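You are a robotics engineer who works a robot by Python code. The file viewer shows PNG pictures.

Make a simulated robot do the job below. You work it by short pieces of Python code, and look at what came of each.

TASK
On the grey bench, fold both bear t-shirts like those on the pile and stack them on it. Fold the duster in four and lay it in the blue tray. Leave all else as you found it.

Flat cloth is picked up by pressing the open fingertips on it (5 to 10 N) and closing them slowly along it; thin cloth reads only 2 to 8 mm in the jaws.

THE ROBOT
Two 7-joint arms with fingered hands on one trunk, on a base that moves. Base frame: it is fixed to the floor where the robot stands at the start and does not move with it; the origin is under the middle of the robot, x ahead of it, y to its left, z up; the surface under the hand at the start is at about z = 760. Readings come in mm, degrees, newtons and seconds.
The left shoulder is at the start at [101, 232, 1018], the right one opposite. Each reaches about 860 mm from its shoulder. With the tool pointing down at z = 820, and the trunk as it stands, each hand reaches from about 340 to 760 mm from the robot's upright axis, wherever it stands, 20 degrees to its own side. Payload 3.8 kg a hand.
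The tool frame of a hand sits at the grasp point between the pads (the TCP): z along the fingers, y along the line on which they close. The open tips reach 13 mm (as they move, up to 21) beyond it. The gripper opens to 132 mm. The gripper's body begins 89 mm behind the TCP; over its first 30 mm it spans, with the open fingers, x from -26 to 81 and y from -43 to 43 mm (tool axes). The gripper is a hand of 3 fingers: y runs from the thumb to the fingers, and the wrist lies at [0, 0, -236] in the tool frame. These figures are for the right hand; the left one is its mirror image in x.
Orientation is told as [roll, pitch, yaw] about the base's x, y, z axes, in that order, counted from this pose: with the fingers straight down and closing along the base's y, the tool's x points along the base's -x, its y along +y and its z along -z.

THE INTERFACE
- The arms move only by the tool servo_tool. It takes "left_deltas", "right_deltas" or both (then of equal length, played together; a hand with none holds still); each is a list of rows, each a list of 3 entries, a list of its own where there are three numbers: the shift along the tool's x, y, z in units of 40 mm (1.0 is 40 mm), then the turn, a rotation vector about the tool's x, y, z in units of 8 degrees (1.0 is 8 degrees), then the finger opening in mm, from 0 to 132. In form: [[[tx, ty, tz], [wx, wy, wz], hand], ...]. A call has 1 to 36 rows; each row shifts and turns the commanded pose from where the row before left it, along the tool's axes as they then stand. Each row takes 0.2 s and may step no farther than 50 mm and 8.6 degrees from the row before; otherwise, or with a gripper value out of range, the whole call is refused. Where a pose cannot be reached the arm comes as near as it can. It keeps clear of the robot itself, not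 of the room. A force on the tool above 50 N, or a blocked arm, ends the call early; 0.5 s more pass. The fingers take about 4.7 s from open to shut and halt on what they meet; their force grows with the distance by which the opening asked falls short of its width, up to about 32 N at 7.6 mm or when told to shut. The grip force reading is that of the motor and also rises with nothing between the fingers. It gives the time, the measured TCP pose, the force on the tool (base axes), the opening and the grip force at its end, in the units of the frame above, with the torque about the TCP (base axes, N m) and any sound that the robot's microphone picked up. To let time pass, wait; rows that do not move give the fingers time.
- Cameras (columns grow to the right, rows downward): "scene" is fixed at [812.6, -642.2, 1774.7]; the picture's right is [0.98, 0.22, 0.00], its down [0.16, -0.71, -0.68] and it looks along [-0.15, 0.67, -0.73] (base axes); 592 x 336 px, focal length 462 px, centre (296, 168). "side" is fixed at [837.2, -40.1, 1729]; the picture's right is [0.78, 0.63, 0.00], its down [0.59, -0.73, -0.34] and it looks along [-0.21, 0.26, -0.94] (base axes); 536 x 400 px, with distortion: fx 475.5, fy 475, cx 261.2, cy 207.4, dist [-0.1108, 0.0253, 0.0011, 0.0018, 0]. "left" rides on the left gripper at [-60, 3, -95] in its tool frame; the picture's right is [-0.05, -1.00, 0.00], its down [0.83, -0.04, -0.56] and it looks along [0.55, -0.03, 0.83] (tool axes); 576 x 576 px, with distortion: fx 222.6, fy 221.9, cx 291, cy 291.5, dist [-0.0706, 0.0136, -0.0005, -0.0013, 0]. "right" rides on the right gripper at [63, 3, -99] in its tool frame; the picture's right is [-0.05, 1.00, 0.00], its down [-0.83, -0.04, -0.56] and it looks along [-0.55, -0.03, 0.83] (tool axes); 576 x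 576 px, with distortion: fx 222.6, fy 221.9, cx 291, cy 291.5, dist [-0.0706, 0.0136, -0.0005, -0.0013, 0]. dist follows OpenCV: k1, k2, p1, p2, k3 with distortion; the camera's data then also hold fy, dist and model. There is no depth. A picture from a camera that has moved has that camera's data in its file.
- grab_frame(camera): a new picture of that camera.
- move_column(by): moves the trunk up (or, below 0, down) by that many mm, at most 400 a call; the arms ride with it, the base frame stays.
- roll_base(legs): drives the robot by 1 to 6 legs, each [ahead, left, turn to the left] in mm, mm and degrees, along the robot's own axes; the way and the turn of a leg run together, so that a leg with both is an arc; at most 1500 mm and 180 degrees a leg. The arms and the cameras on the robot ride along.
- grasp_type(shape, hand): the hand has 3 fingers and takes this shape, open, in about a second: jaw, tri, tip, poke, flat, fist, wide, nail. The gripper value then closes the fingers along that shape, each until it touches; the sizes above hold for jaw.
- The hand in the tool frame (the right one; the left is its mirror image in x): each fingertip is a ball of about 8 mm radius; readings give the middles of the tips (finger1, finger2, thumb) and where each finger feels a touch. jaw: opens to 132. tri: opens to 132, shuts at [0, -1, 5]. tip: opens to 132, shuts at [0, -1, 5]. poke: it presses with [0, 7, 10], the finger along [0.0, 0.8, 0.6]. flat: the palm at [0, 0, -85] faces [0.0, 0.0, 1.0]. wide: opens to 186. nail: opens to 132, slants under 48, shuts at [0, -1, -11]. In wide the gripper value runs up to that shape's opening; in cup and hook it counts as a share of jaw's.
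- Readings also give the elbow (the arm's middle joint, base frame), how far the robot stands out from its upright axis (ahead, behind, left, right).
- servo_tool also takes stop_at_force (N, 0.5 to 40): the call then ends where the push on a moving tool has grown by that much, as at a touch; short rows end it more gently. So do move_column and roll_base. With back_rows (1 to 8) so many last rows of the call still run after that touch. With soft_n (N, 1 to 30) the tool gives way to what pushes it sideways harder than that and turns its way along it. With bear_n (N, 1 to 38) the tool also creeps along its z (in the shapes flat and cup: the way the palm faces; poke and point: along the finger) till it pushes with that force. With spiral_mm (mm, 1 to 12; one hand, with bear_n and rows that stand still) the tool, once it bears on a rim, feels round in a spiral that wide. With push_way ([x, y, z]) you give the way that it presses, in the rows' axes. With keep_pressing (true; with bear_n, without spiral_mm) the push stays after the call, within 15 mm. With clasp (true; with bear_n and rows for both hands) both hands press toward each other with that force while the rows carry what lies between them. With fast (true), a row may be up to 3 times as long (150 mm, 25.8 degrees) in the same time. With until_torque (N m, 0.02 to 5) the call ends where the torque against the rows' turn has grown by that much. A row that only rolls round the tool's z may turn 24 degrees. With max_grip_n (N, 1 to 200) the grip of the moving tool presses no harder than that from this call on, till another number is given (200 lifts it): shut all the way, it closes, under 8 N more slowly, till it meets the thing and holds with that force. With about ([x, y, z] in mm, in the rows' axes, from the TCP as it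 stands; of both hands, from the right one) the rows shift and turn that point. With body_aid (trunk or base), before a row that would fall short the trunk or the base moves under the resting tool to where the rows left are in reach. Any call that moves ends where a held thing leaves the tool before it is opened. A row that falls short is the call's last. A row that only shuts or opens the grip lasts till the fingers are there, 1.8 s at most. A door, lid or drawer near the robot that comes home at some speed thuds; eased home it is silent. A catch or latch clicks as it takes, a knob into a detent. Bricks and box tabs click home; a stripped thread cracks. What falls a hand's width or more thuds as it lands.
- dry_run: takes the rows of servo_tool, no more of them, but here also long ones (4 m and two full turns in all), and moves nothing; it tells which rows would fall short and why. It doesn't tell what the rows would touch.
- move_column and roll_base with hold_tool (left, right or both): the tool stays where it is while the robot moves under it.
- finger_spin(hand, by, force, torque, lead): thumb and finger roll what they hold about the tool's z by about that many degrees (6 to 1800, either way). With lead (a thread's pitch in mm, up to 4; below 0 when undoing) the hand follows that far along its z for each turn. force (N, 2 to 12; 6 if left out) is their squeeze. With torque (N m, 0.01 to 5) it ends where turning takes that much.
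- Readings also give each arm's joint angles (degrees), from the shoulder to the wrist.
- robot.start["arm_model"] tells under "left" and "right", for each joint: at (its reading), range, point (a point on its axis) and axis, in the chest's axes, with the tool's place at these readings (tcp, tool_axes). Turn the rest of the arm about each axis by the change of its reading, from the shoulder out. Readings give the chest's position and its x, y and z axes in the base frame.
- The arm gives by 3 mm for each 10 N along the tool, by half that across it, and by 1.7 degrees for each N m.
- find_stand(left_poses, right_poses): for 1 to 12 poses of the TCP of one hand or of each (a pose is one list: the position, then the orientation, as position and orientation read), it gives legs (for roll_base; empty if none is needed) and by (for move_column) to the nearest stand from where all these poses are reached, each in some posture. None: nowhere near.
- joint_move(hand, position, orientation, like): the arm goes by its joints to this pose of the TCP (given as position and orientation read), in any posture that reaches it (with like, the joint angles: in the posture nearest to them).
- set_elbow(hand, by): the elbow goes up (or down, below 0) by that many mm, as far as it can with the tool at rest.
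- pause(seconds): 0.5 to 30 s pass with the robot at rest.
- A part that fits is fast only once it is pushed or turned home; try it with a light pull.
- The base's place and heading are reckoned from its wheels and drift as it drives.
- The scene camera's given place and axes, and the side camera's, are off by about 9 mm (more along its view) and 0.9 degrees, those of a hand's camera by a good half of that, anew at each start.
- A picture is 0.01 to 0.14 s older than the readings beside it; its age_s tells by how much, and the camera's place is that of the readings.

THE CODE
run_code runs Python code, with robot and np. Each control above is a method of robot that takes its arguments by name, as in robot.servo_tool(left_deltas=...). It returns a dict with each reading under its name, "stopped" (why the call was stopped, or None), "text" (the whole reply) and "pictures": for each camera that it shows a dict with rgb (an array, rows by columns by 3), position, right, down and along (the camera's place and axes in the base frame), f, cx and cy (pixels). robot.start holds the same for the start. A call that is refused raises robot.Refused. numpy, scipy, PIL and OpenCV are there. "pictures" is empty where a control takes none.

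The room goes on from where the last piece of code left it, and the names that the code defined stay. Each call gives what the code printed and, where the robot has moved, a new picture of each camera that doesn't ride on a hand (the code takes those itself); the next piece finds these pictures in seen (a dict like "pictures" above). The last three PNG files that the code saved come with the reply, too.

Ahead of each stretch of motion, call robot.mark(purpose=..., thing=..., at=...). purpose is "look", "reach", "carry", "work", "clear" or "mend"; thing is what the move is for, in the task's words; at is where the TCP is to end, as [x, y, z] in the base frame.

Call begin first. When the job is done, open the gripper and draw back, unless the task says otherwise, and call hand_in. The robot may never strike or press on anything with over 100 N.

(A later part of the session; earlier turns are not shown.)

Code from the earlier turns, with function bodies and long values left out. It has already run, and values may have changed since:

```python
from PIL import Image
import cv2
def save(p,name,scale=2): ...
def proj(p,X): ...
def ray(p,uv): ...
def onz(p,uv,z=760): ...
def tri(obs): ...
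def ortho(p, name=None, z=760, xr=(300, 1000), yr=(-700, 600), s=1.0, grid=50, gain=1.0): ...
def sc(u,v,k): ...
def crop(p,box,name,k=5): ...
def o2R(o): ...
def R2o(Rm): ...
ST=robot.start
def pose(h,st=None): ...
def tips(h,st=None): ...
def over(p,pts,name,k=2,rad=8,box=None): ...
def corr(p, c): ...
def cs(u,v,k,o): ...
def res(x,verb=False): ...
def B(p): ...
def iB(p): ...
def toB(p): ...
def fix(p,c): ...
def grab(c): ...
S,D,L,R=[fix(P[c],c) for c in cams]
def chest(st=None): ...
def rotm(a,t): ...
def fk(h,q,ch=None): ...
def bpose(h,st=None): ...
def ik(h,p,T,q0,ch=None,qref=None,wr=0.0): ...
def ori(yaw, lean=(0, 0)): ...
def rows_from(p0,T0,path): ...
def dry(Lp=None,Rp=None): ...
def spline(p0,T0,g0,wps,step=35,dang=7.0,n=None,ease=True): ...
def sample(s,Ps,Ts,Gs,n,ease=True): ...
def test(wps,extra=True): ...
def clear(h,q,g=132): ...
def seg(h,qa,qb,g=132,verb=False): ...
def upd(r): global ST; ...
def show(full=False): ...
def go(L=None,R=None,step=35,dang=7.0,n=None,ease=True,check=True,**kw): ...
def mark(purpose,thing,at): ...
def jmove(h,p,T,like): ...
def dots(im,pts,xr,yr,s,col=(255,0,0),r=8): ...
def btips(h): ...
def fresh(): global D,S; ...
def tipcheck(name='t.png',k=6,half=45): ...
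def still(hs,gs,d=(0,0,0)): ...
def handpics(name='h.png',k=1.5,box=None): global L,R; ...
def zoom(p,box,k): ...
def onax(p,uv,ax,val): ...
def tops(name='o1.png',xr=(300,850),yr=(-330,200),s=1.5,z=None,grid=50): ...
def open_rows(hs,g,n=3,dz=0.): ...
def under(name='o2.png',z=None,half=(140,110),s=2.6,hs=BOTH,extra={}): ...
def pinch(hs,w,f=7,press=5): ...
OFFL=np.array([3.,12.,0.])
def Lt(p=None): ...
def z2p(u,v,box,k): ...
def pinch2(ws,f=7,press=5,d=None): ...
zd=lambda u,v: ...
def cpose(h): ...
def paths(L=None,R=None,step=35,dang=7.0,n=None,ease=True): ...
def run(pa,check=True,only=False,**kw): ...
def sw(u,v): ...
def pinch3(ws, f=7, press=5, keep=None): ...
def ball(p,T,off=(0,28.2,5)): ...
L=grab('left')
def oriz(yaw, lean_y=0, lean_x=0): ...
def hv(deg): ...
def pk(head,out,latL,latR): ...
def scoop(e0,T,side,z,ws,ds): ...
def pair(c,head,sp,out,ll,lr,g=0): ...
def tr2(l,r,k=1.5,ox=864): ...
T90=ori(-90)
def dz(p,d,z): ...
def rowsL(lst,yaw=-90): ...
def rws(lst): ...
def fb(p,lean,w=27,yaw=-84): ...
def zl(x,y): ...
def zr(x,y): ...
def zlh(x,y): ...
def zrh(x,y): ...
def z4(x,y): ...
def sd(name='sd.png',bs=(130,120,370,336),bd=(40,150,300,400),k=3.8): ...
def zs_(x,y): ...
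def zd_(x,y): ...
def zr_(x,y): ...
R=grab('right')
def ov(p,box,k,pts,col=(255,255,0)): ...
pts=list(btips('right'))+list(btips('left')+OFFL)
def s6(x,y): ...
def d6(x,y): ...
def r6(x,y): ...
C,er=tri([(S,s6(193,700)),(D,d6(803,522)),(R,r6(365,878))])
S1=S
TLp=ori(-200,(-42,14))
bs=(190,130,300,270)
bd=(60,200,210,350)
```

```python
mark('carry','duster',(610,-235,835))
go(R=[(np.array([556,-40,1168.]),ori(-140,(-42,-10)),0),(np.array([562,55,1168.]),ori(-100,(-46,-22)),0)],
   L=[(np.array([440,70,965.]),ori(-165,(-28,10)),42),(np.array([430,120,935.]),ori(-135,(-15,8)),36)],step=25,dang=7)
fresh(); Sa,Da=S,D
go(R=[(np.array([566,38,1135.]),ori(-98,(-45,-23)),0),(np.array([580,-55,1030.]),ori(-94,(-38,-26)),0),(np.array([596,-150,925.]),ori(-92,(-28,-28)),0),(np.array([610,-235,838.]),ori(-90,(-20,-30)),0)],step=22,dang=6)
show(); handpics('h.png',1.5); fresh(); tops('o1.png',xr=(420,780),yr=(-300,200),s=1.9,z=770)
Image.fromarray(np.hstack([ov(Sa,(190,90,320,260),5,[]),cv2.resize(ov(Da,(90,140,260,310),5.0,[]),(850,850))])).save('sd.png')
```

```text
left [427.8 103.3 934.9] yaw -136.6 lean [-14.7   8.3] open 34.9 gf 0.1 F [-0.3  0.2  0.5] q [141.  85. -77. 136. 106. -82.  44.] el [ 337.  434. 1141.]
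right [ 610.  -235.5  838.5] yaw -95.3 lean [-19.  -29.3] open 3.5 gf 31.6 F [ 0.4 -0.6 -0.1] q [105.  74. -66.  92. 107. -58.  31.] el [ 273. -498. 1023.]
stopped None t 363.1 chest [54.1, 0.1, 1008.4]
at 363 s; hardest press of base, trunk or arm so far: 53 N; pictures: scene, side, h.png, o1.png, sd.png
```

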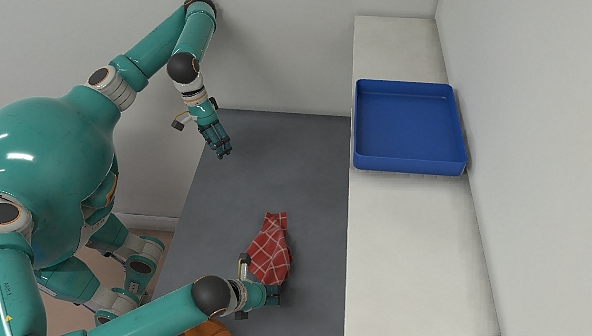

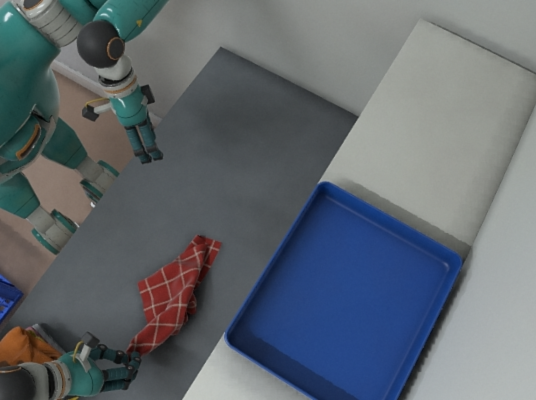

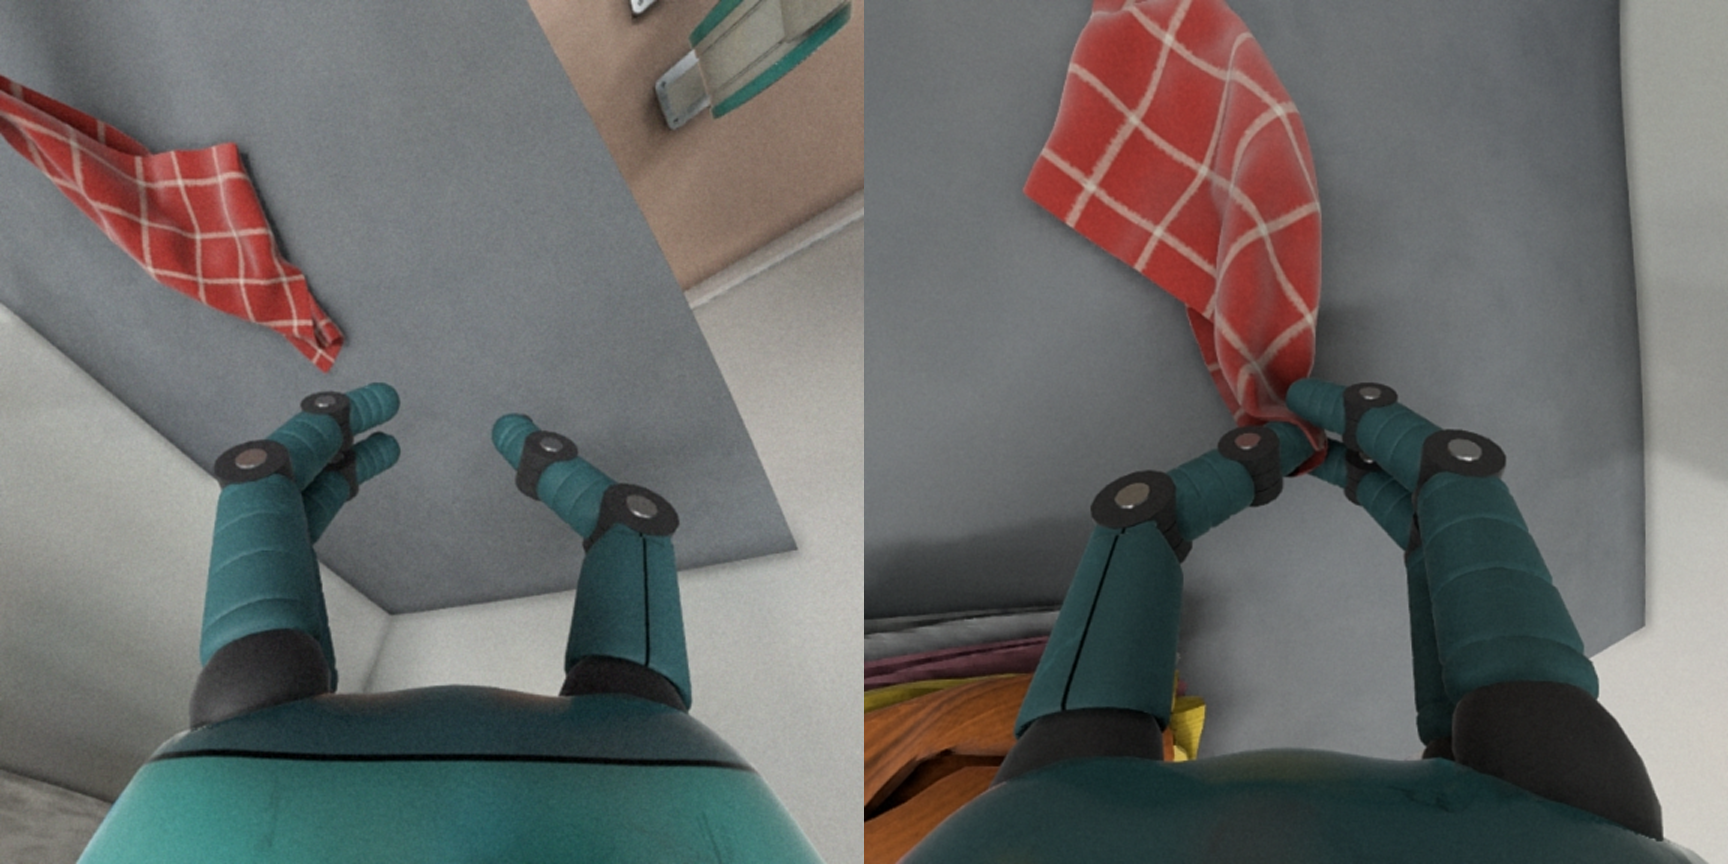

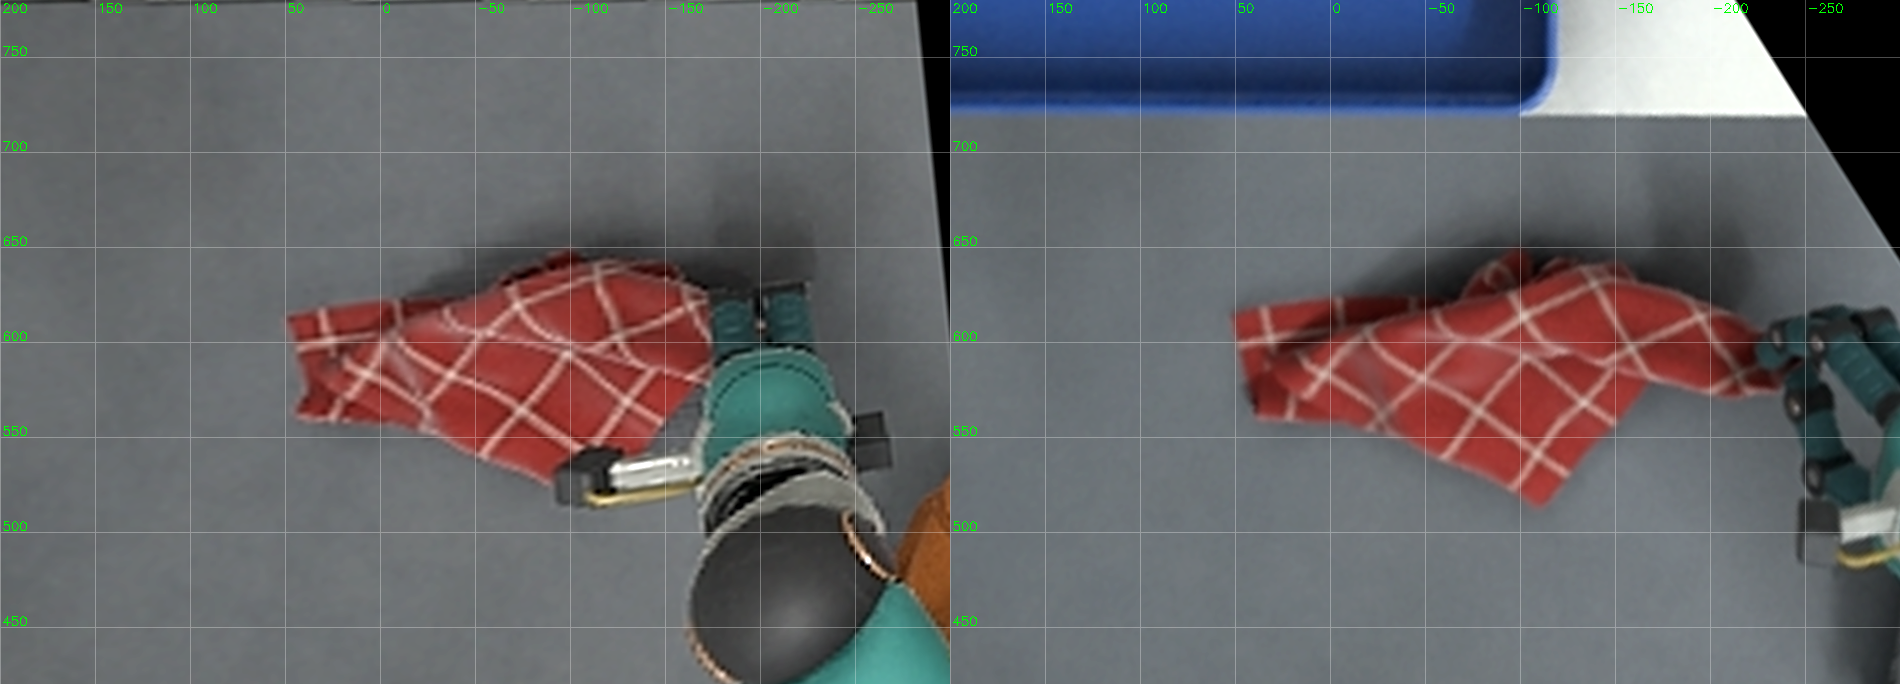

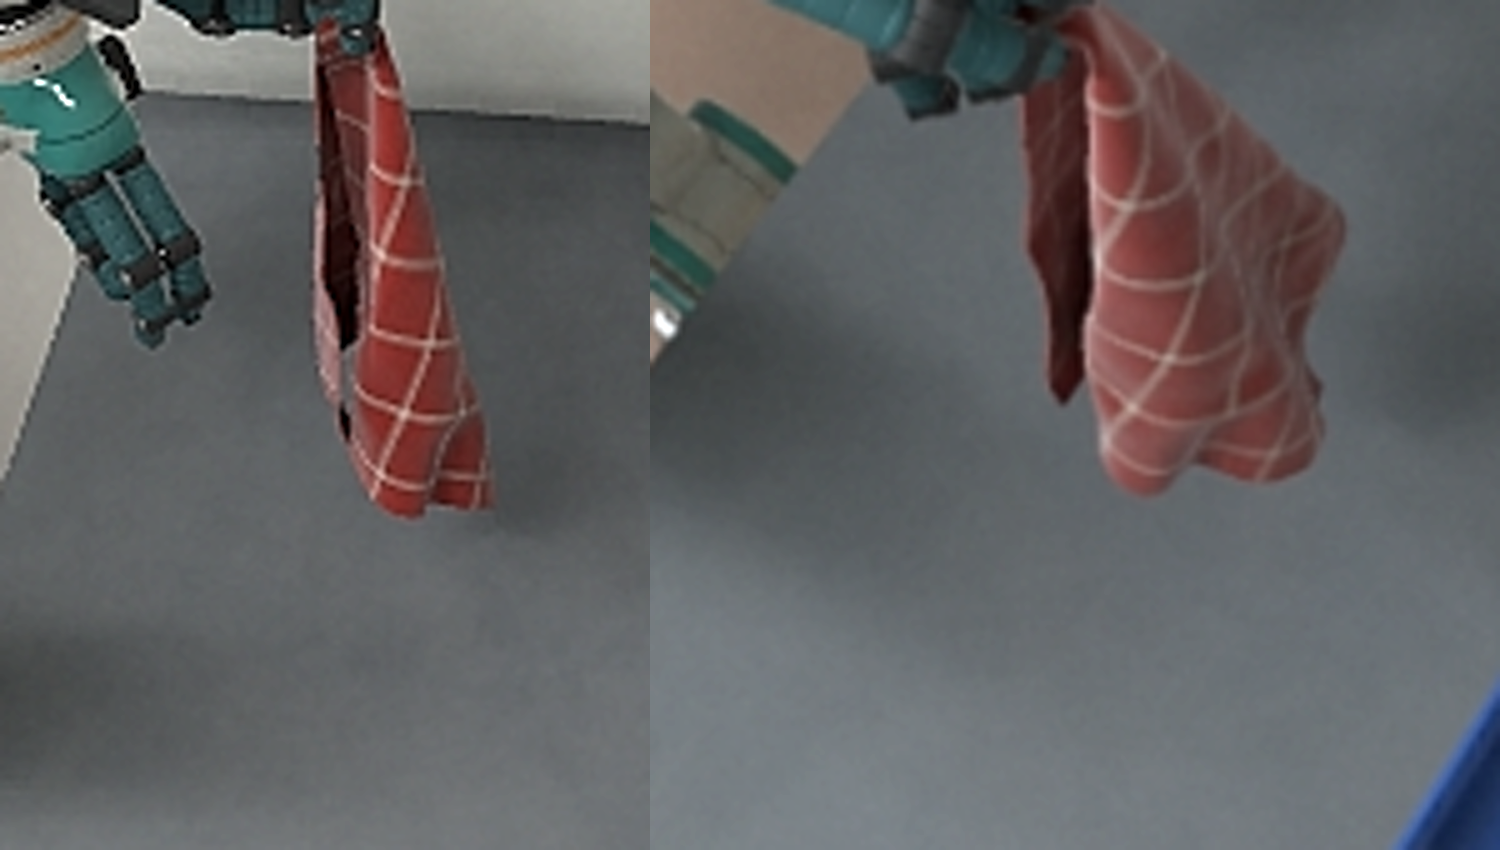

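```python
mark('reach','duster',(535,-120,812))
go(L=[(np.array([445,40,925.]),ori(-122,(-11,5)),34),(np.array([505,-90,865.]),ori(-98,(-3,1)),34),(np.array([532,-132,815.]),T90,34)],step=30)
show(); handpics('h.png',1.5); fresh(); under('o2.png',z=765,half=(90,90),s=4.5,hs=['left']); print(btips('left'))
```

```text
left [ 532.4 -131.7  814.4] yaw -89.9 lean [0.1 0. ] open 33.4 gf 0.0 F [-0.3  0.2  0.3] q [134.  29. -90.  72. 106. -82.  77.] el [ 438.  150. 1082.]
right [ 610.2 -235.3  838.4] yaw -95.5 lean [-19.1 -29.3] open 3.5 gf 32.1 F [ 0.8 -0.6 -0.2] q [105.  75. -66.  92. 107. -58.  31.] el [ 273. -498. 1023.]
stopped None t 366.0 chest [54.2, 0.1, 1007.2]
[[ 557.4437482  -143.57504977  809.25637456]
 [ 557.80273177 -119.37438637  809.95567536]
 [ 505.42348626 -131.16582331  810.14713042]]
at 366 s; hardest press of base, trunk or arm so far: 53 N; pictures: scene, side, h.png, o2.png
```

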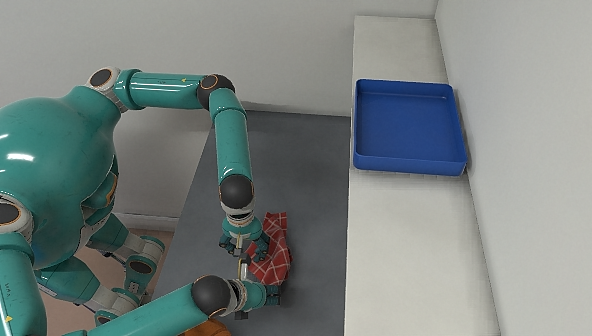

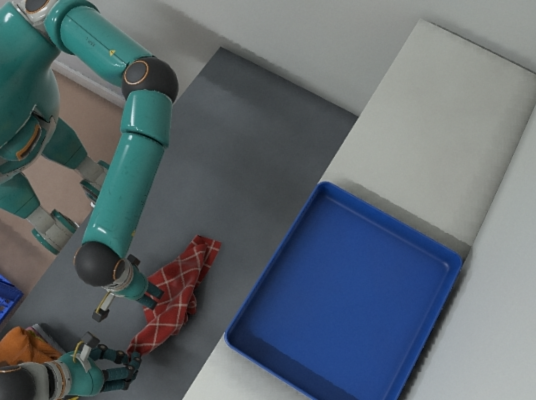

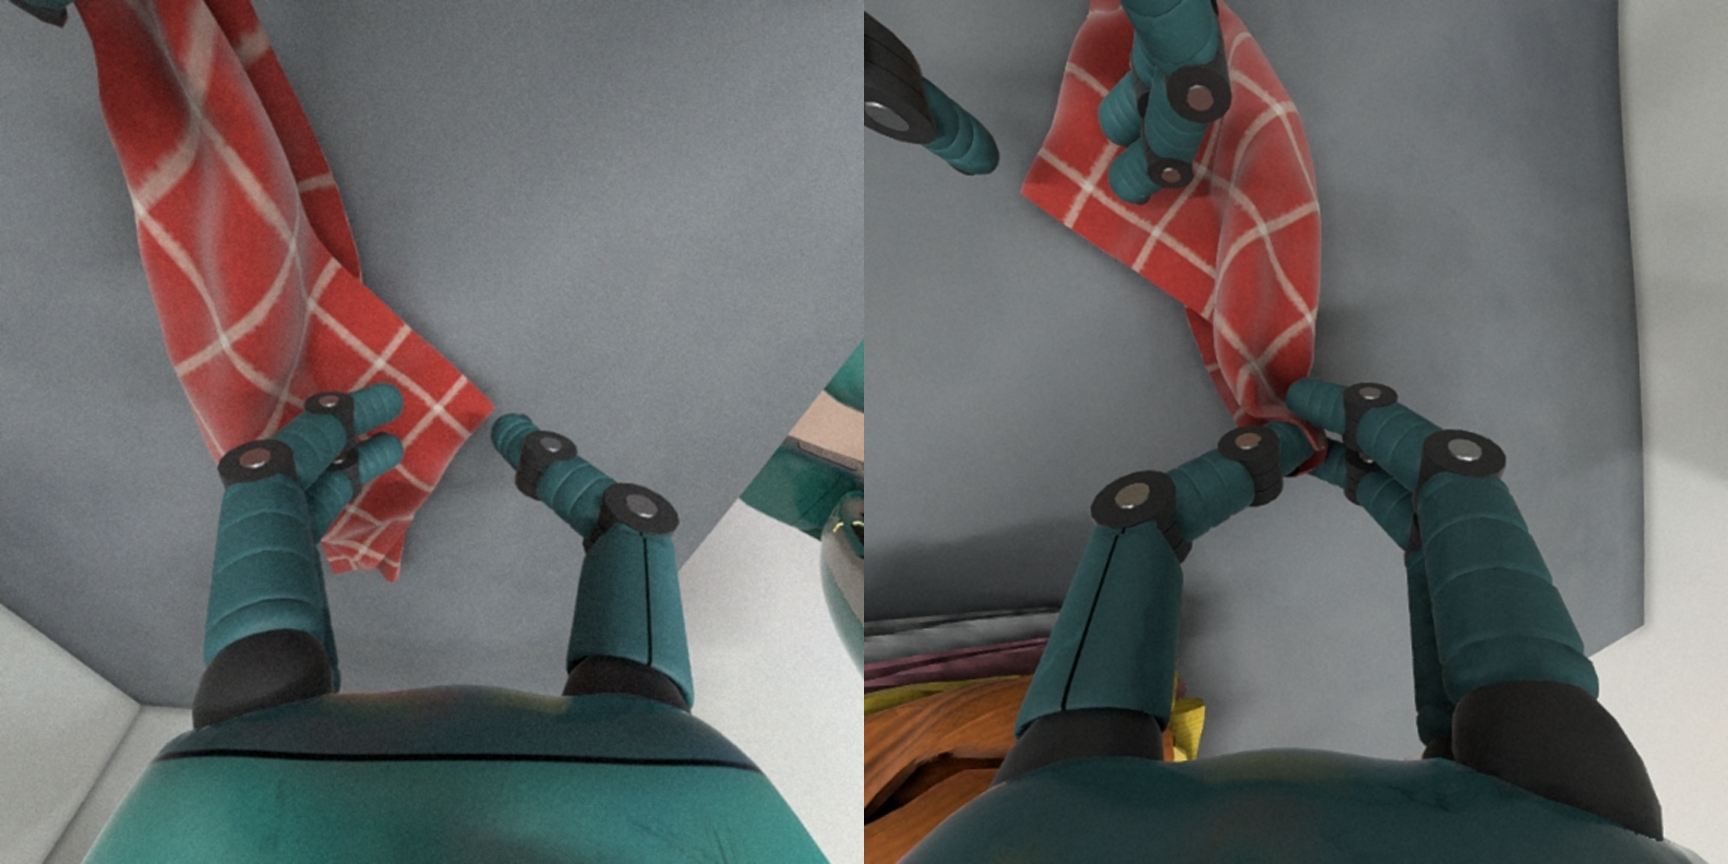

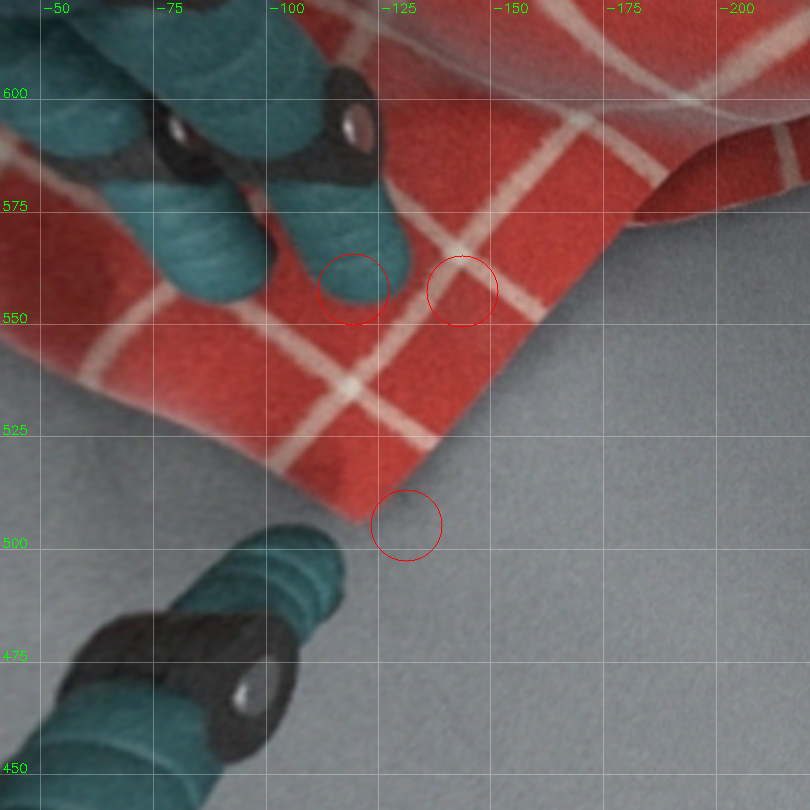

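```python
SH={'left':np.array([128,219,1018.]),'right':np.array([73,-244,1016.])}
def elbow_pred(h,path):
    p,T=bpose(h); W0=p-236*T[:,2]; E0=iB(np.array(ST[h+'_elbow'])); s=SH[h]
    l1=np.linalg.norm(E0-s); l2=np.linalg.norm(W0-E0)
    def basis(W):
        ax=(W-s)/np.linalg.norm(W-s); o=np.cross([0,0,1.],ax)*(1 if h=='left' else -1); o/=np.linalg.norm(o); upv=np.cross(ax,o)*(1 if h=='left' else -1); return ax,o,upv
    ax,o,upv=basis(W0); ph=np.arctan2((E0-s)@upv,(E0-s)@o); out=[]
    for p,T,g in path:
        W=p-236*T[:,2]; ax,o,upv=basis(W); d=min(np.linalg.norm(W-s),l1+l2-1); al=(l1*l1-l2*l2+d*d)/(2*d); rad=np.sqrt(max(l1*l1-al*al,0))
        out.append([s+ax*al+rad*(np.cos(ph+dp)*o+np.sin(ph+dp)*upv) for dp in np.radians([-20,0,20])])
    return np.array(out)
_run=run
def run(pa,check=True,only=False,**kw):
    if 'left' in pa:
        m=elbow_pred('left',pa['left'])[...,1].max()
        if m>408: print('NOT RUN: left elbow would come to v=%.0f'%m); raise RuntimeError('elbow')
    return _run(pa,check,only,**kw)
print(elbow_pred('left',[(np.array([430,120,935.]),ori(-135,(-15,8)),0),(np.array([600,120,1080.]),ori(-90,(-30,10)),0),(np.array([430,80,790.]),ori(-90,(0,0)),0)]).round())
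go(L=[(np.array([537,-121,800.]),ori(-88),32),(np.array([538,-119,784.]),ori(-88),32)],step=12)
pinch3({'left':32},f=7,press=5)
show(); handpics('h.png',1.5); fresh()
```

```text
[[[ 351.  442. 1092.]
  [ 302.  443. 1174.]
  [ 250.  412. 1248.]]

 [[ 362.  400. 1152.]
  [ 316.  397. 1212.]
  [ 272.  370. 1266.]]

 [[ 411.  377. 1011.]
  [ 404.  368. 1101.]
  [ 385.  331. 1182.]]]
left [ 538.8 -119.3  773.5] yaw -88.1 lean [-0.1  0.2] open 11.6 gf 32.0 F [1.6 1.1 7.1] q [130.  30. -91.  74. 103. -79.  79.] el [ 445.  161. 1059.]
right [ 610.2 -235.2  838.3] yaw -95.5 lean [-19.1 -29.3] open 3.5 gf 31.9 F [ 0.7 -0.7 -0.2] q [105.  75. -66.  92. 107. -58.  31.] el [ 273. -498. 1022.]
stopped None t 371.9 chest [54.0, 0.1, 1007.2]
at 372 s; hardest press of base, trunk or arm so far: 53 N; pictures: scene, side, h.png
```

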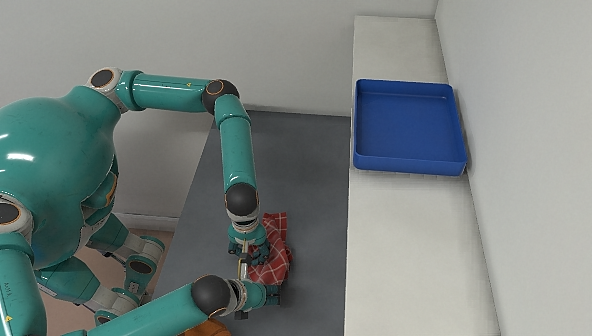

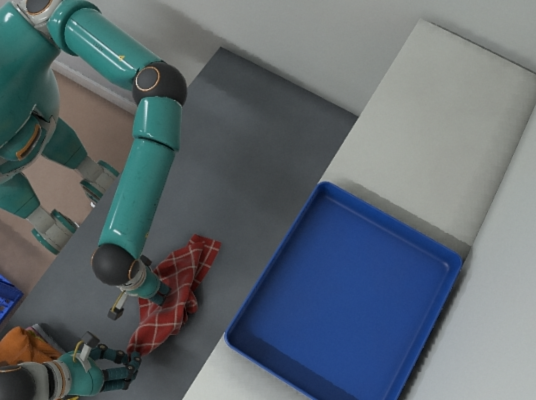

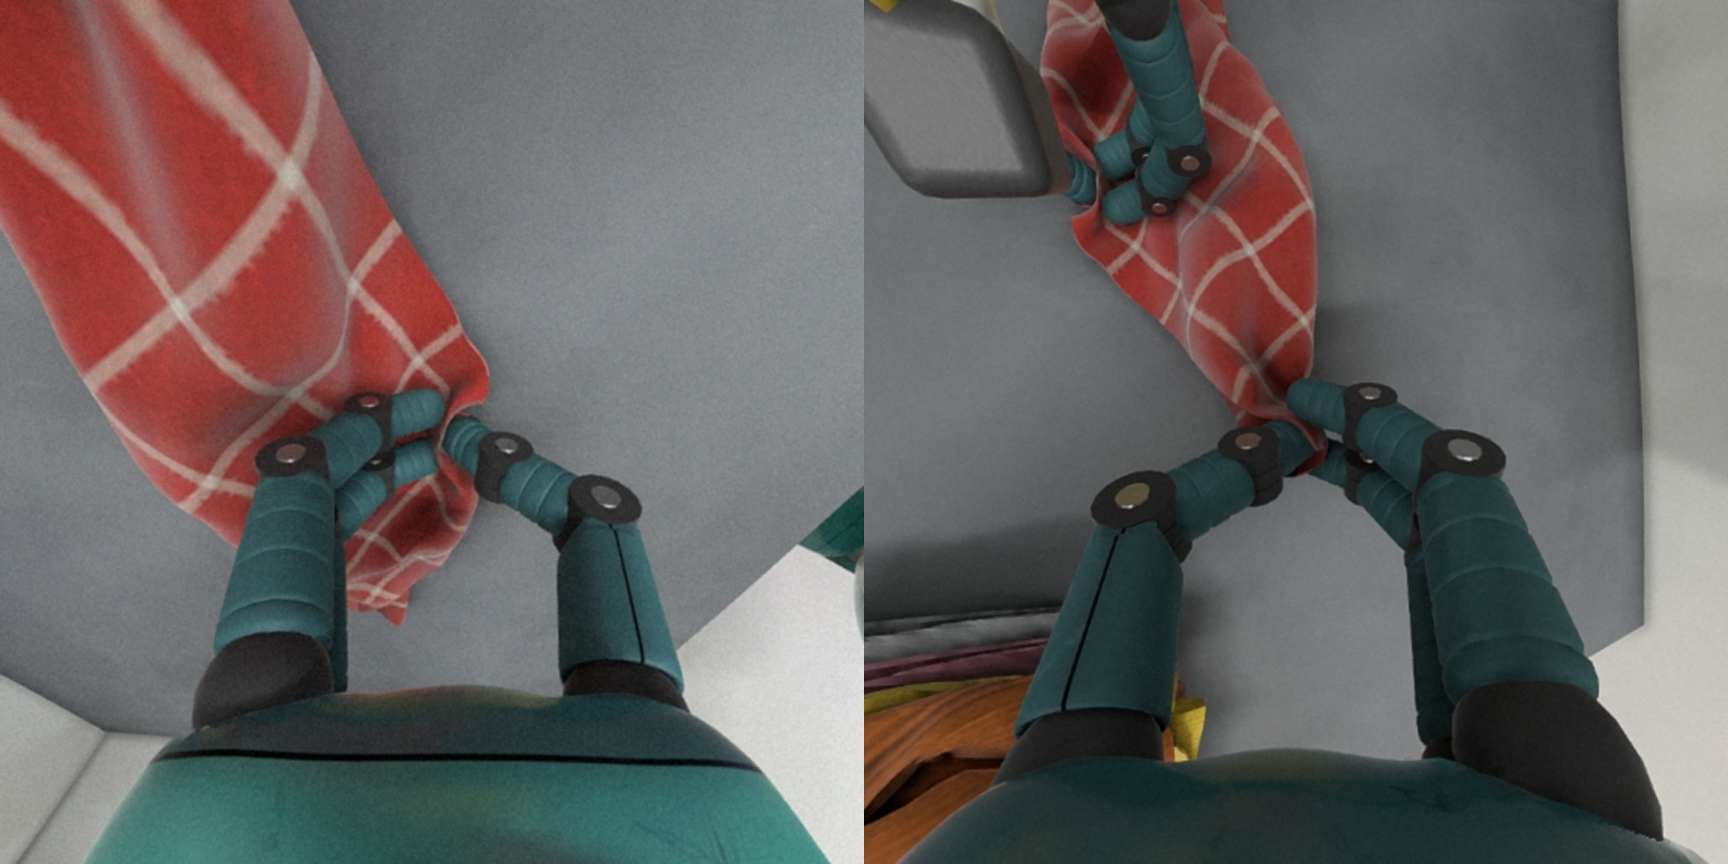

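```python
mark('work','duster',(550,-175,1040))
WL=[(np.array([541,-112,815.]),ori(-88,(-3,2)),0),(np.array([548,-60,910.]),ori(-89,(-9,7)),0),(np.array([549,-5,1000.]),ori(-90,(-14,10)),0),(np.array([547,8,1040.]),ori(-90,(-16,12)),0)]
WR=[(np.array([603,-233,858.]),ori(-90,(-20,-30)),0),(np.array([578,-212,925.]),ori(-90,(-19,-28)),0),(np.array([556,-180,1003.]),ori(-90,(-18,-25)),0),(np.array([550,-175,1040.]),ori(-90,(-17,-24)),0)]
print(elbow_pred('left',WL)[...,1].round())
go(L=WL,R=WR,step=22)
show(); handpics('h.png',1.5); fresh()
Image.fromarray(np.hstack([ov(S,(170,120,330,290),5,[]),cv2.resize(ov(D,(50,190,230,370),5.0,[]),(850,850))])).save('sd.png')
```

```text
[[183. 181. 162.]
 [252. 255. 238.]
 [306. 314. 298.]
 [319. 328. 313.]]
left [ 546.6    7.  1040.8] yaw -88.4 lean [-15.9  11.7] open 10.6 gf 31.9 F [-0.4 -4.2  0.1] q [148.  63. -79.  96. 108. -88.  75.] el [ 388.  327. 1180.]
right [ 549.8 -173.1 1040.7] yaw -93.2 lean [-16.3 -23.7] open 3.4 gf 32.0 F [1.4 3.4 0.1] q [131.  70. -62.  93. 111. -84.  51.] el [ 291. -458. 1120.]
stopped None t 375.6 chest [53.9, 0.2, 1008.3]
at 376 s; hardest press of base, trunk or arm so far: 53 N; pictures: scene, side, h.png, sd.png
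```

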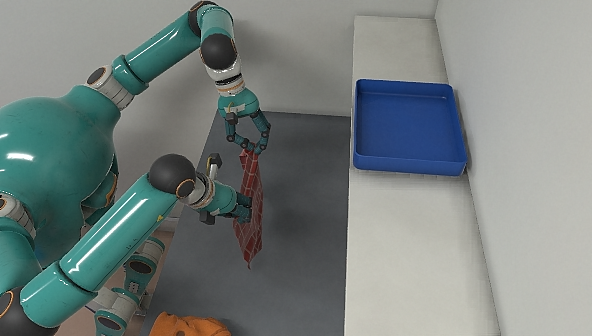

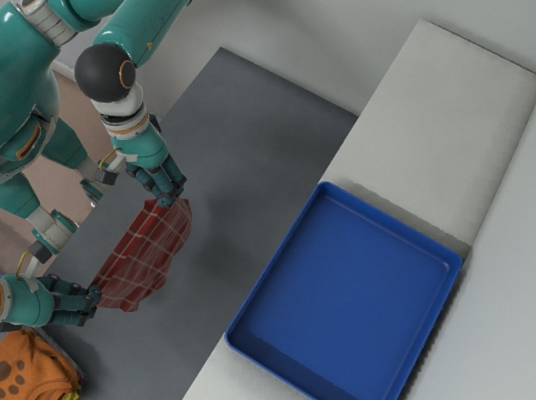

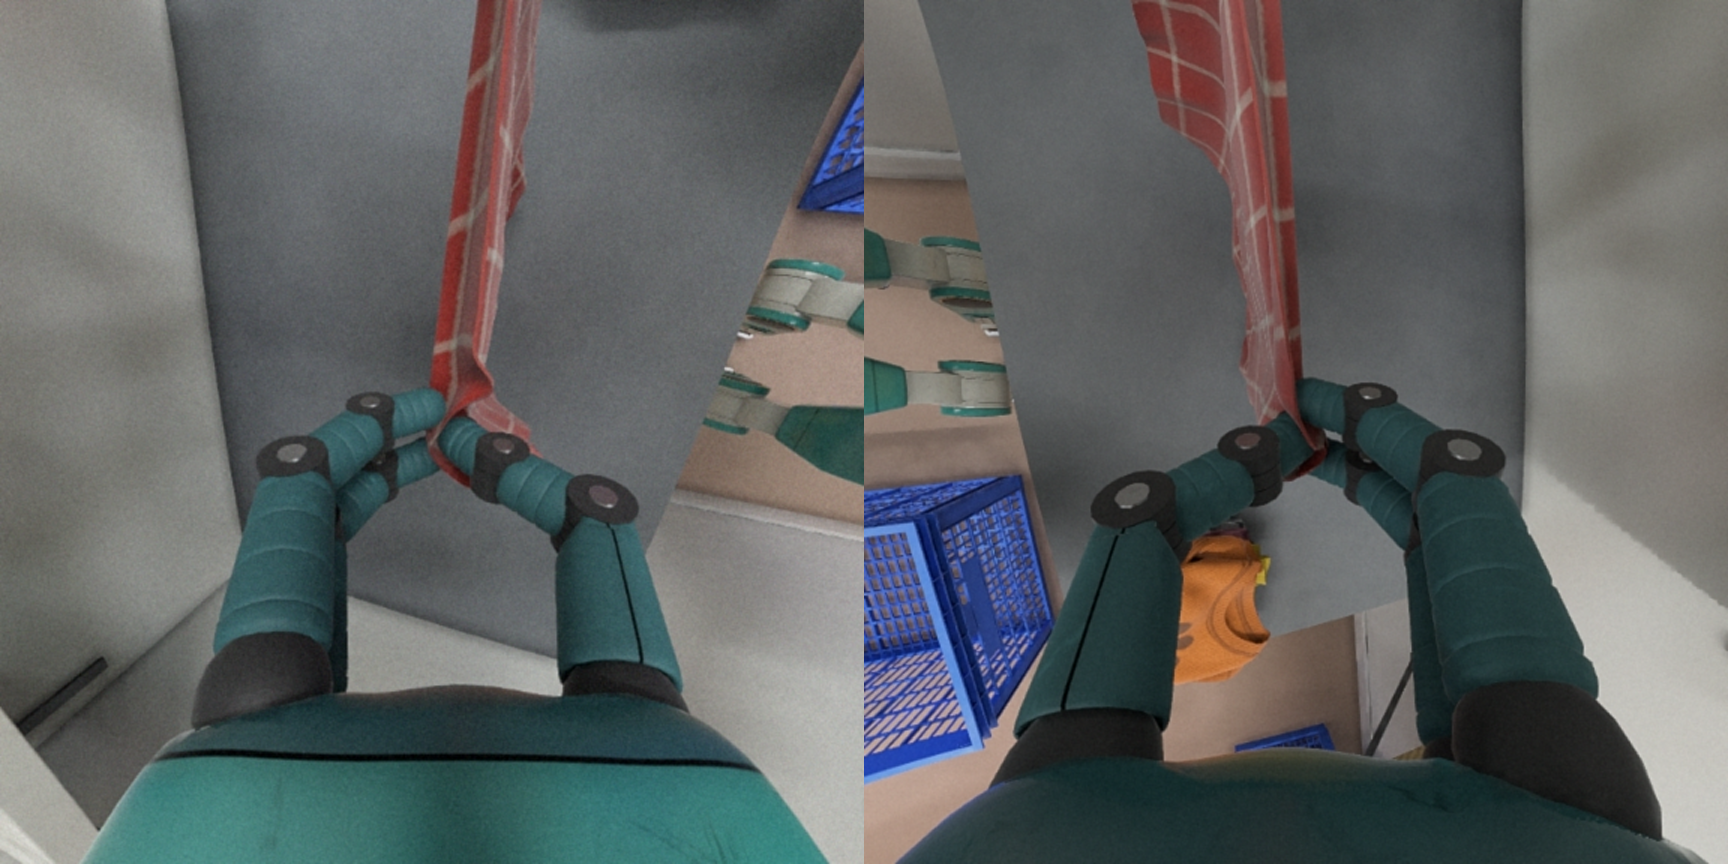

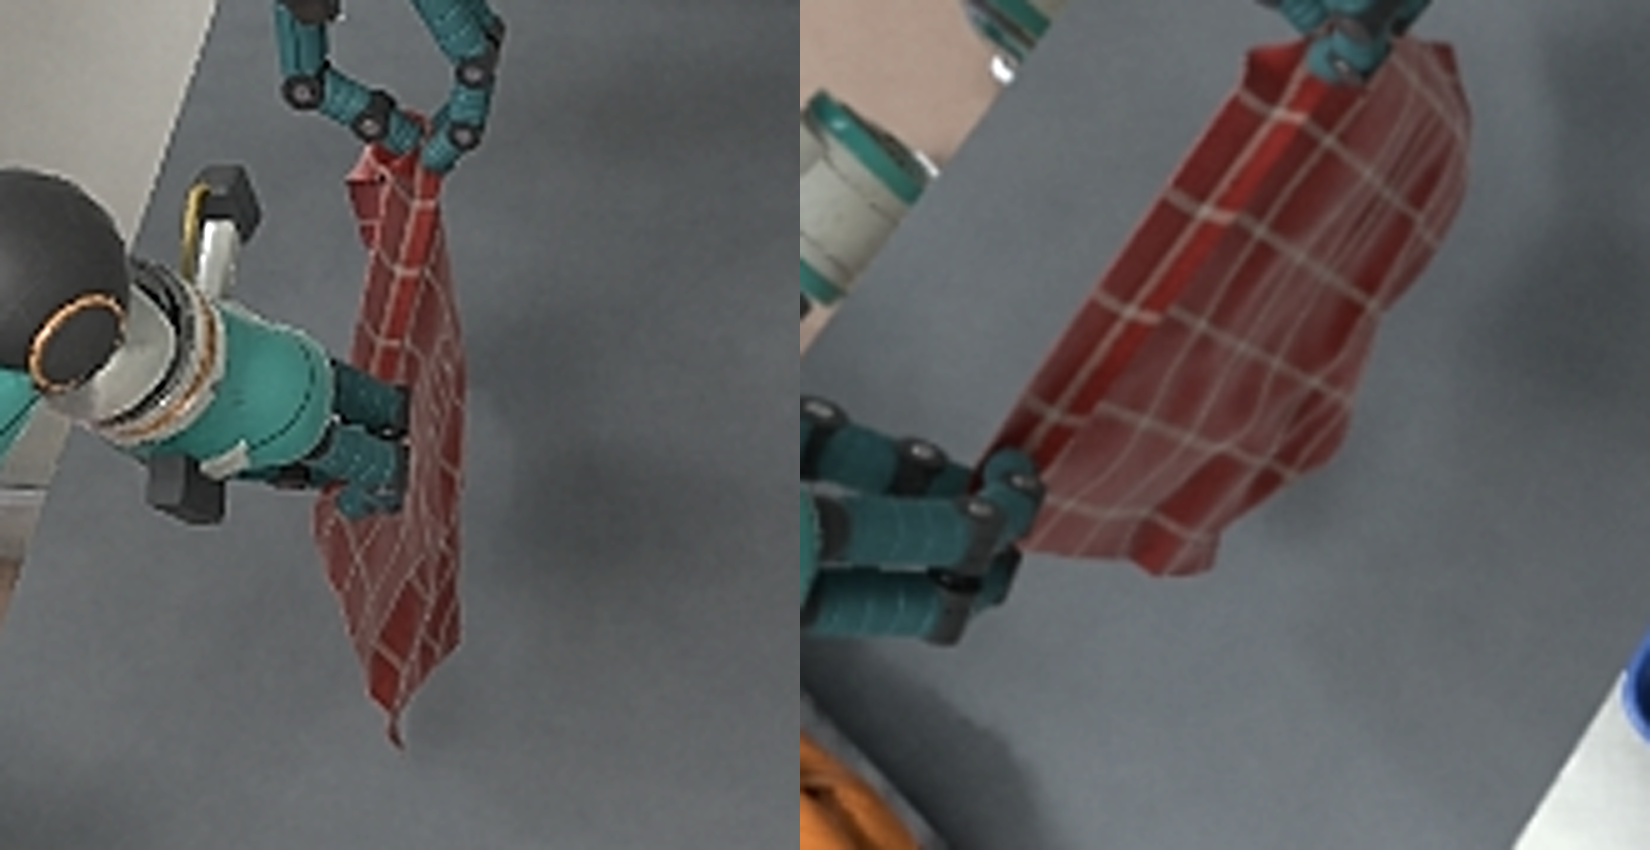

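```python
def s5(x,y): return np.array([170+x/5-0.4,120+y/5-0.4])
def d5(x,y): return np.array([50+(x-800)/(850/180)-0.4,190+y/(850/180)-0.4])
print(tri([(S,s5(402,748)),(D,d5(1212,573))]))
def duo(u,z,lu,vl=-25,sp=177,ll=12,lr=-22,g=0): return (np.array([u-3,vl,z]),ori(-90,(lu,ll)),g),(np.array([u,vl-sp,z]),ori(-90,(lu,lr)),g)
W=[duo(500,1052,-10,vl=-10),duo(440,1045,-4),duo(442,1010,0),duo(490,965,4),duo(560,900,4),duo(630,835,0),duo(688,792,-6)]
print(elbow_pred('left',[w_[0] for w_ in W])[...,1].round())
go(L=[w_[0] for w_ in W],R=[w_[1] for w_ in W],step=20)
show(); handpics('h.png',1.5); fresh(); tops('o1.png',xr=(380,760),yr=(-300,100),s=2.3,z=764)
```

```text
(array([ 555.32845636, -157.90640157,  803.30908524]), [array([0.6, 0.3]), array([-0.6, -0.6])])
[[295. 315. 313.]
 [283. 309. 311.]
 [291. 312. 310.]
 [292. 305. 295.]
 [281. 287. 272.]
 [260. 262. 246.]
 [237. 237. 223.]]
left [683.6 -27.  790.2] yaw -89.2 lean [-5.5 12.1] open 10.4 gf 31.4 F [-0.4 -3.8  0.3] q [124.  42. -87.  60. 104. -72.  50.] el [ 451.  234. 1044.]
right [ 687.6 -201.7  790.2] yaw -91.1 lean [ -5.7 -21.9] open 3.1 gf 32.1 F [ 0.8  3.3 -0.3] q [114.  45. -71.  46. 107. -78.  18.] el [ 374. -362. 1006.]
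stopped None t 385.5 chest [53.8, 0.1, 1007.8]
at 385 s; hardest press of base, trunk or arm so far: 53 N; pictures: scene, side, h.png, o1.png
```

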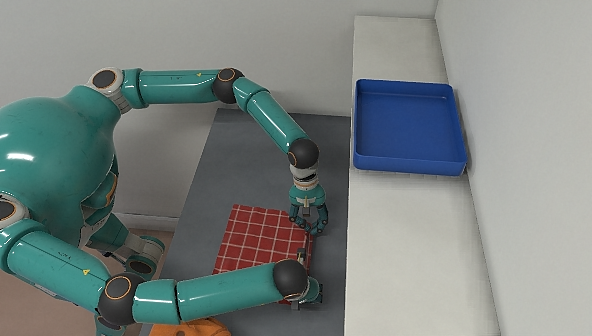

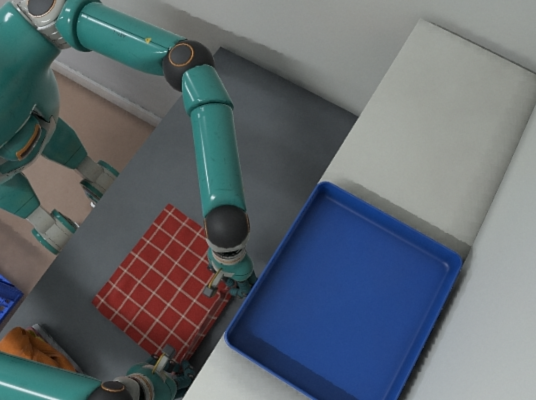

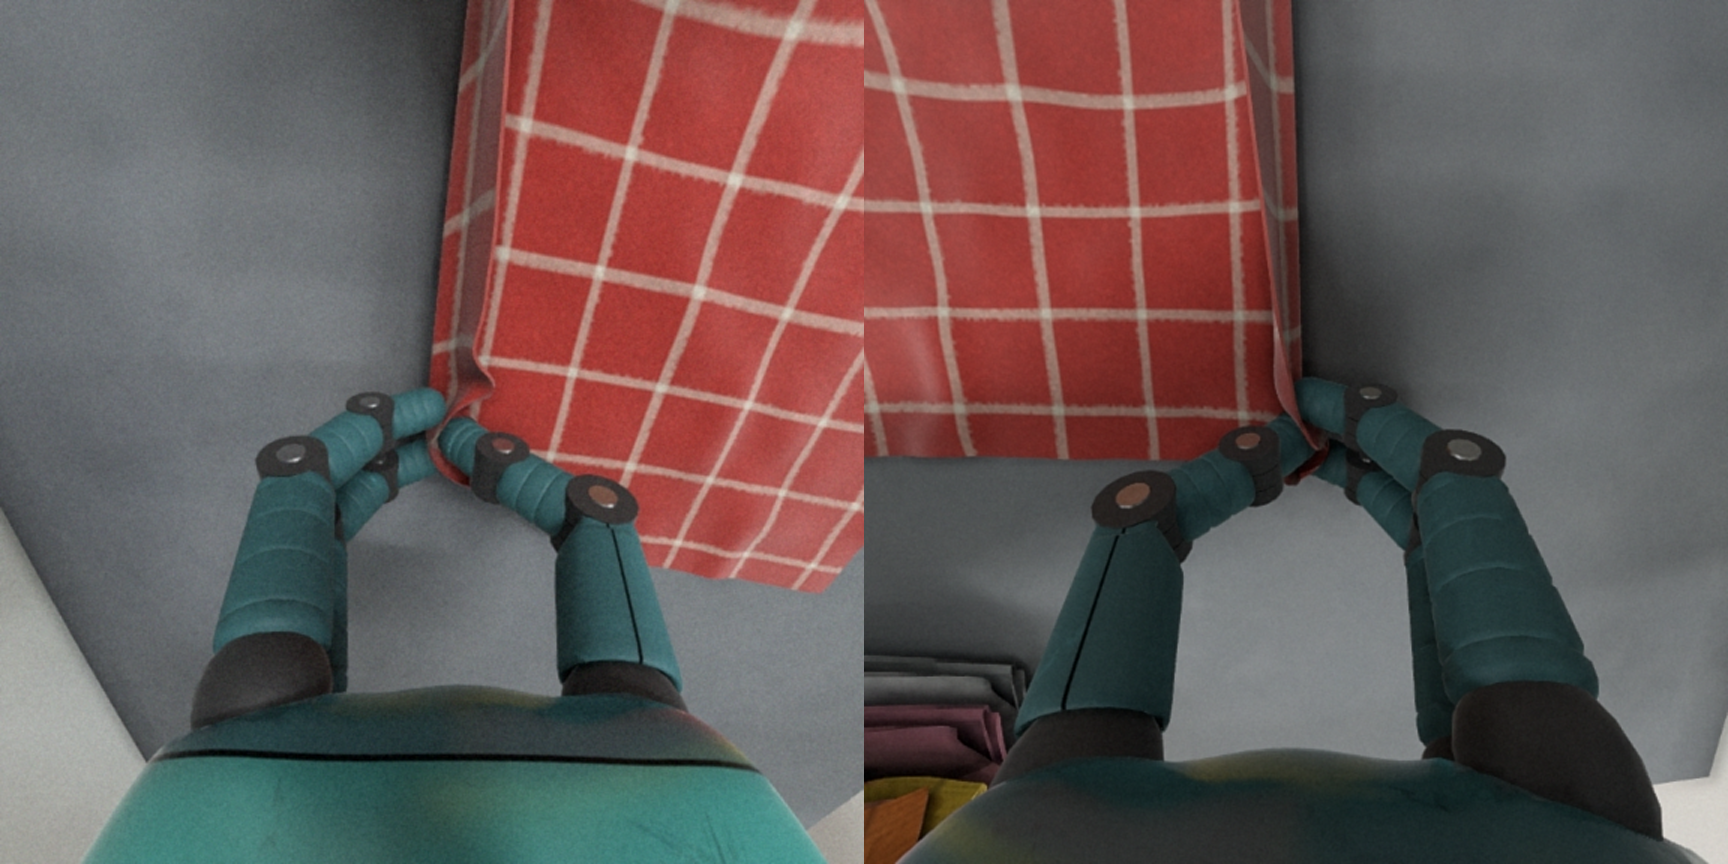

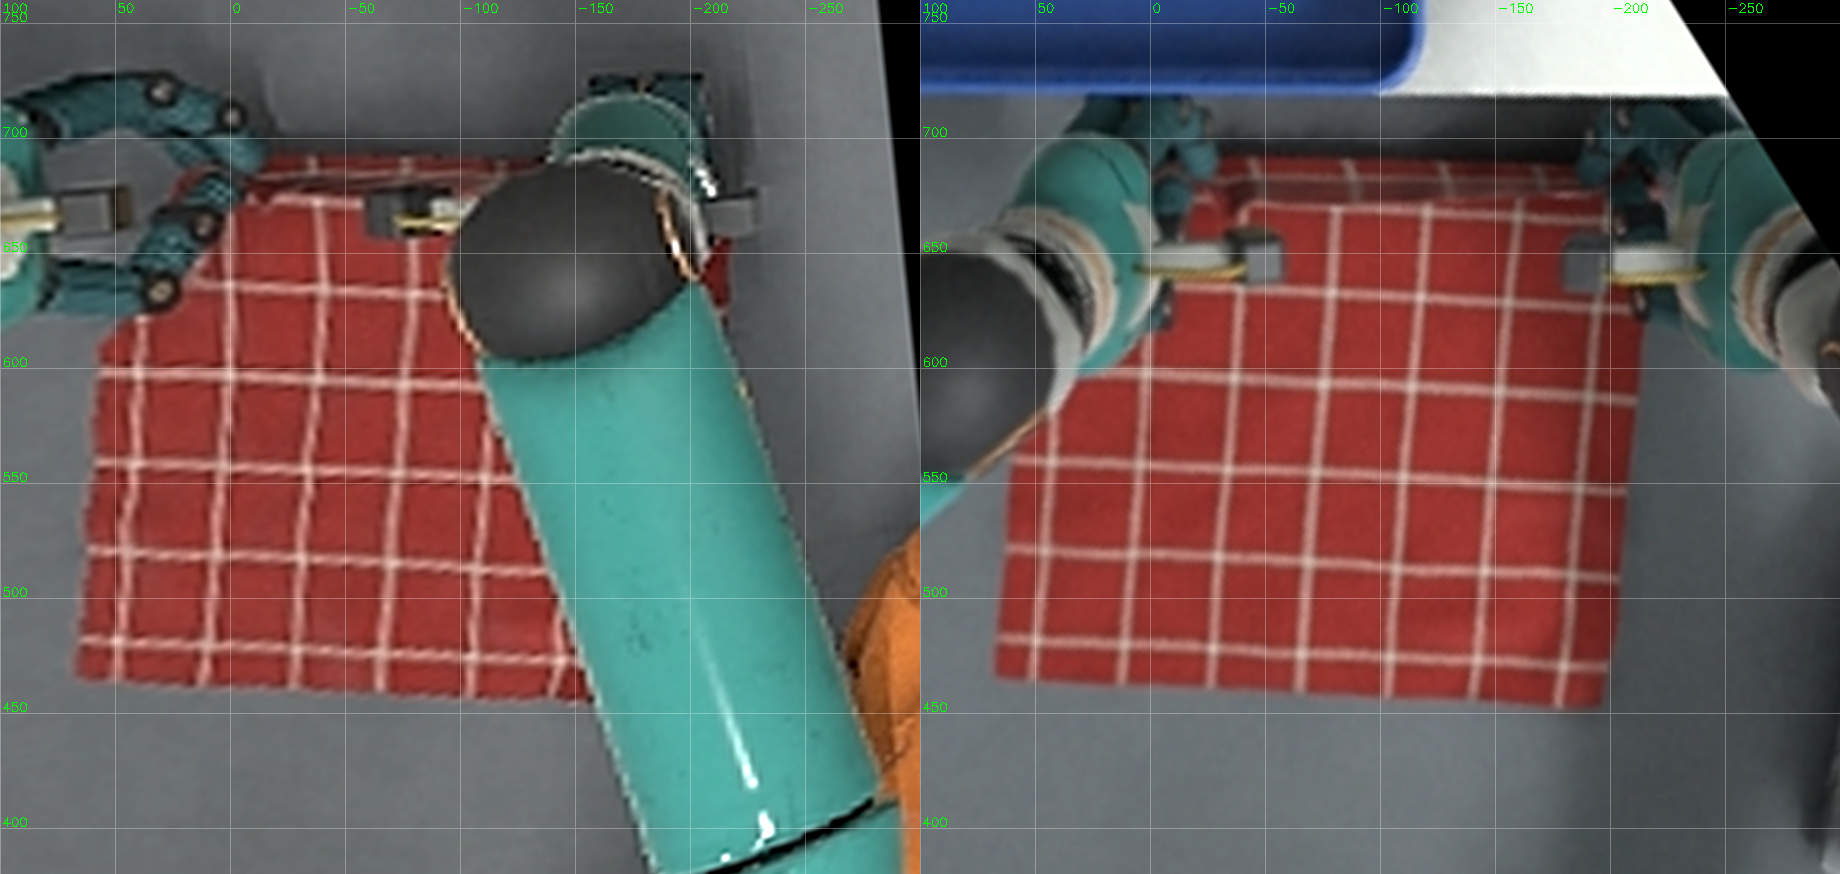

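```python
Image.fromarray(np.hstack([ov(S,(270,195,340,255),14,[]),np.clip(zoom(L,(250,190,450,400),4)*1.2,0,255).astype(np.uint8)])).save('z.png')
Image.fromarray(np.hstack([ov(D,(185,235,275,325),9.5,[]),np.clip(zoom(R,(150,0,350,213),4.014)*1.2,0,255).astype(np.uint8)[:855]])).save('z2.png')
Image.fromarray(ortho(Lt(),None,z=764,xr=(560,760),yr=(-100,110),s=4.2,grid=25,gain=1.2)).save('o2.png')
```

```text
at 385 s; hardest press of base, trunk or arm so far: 53 N; pictures: z.png, z2.png, o2.png
```

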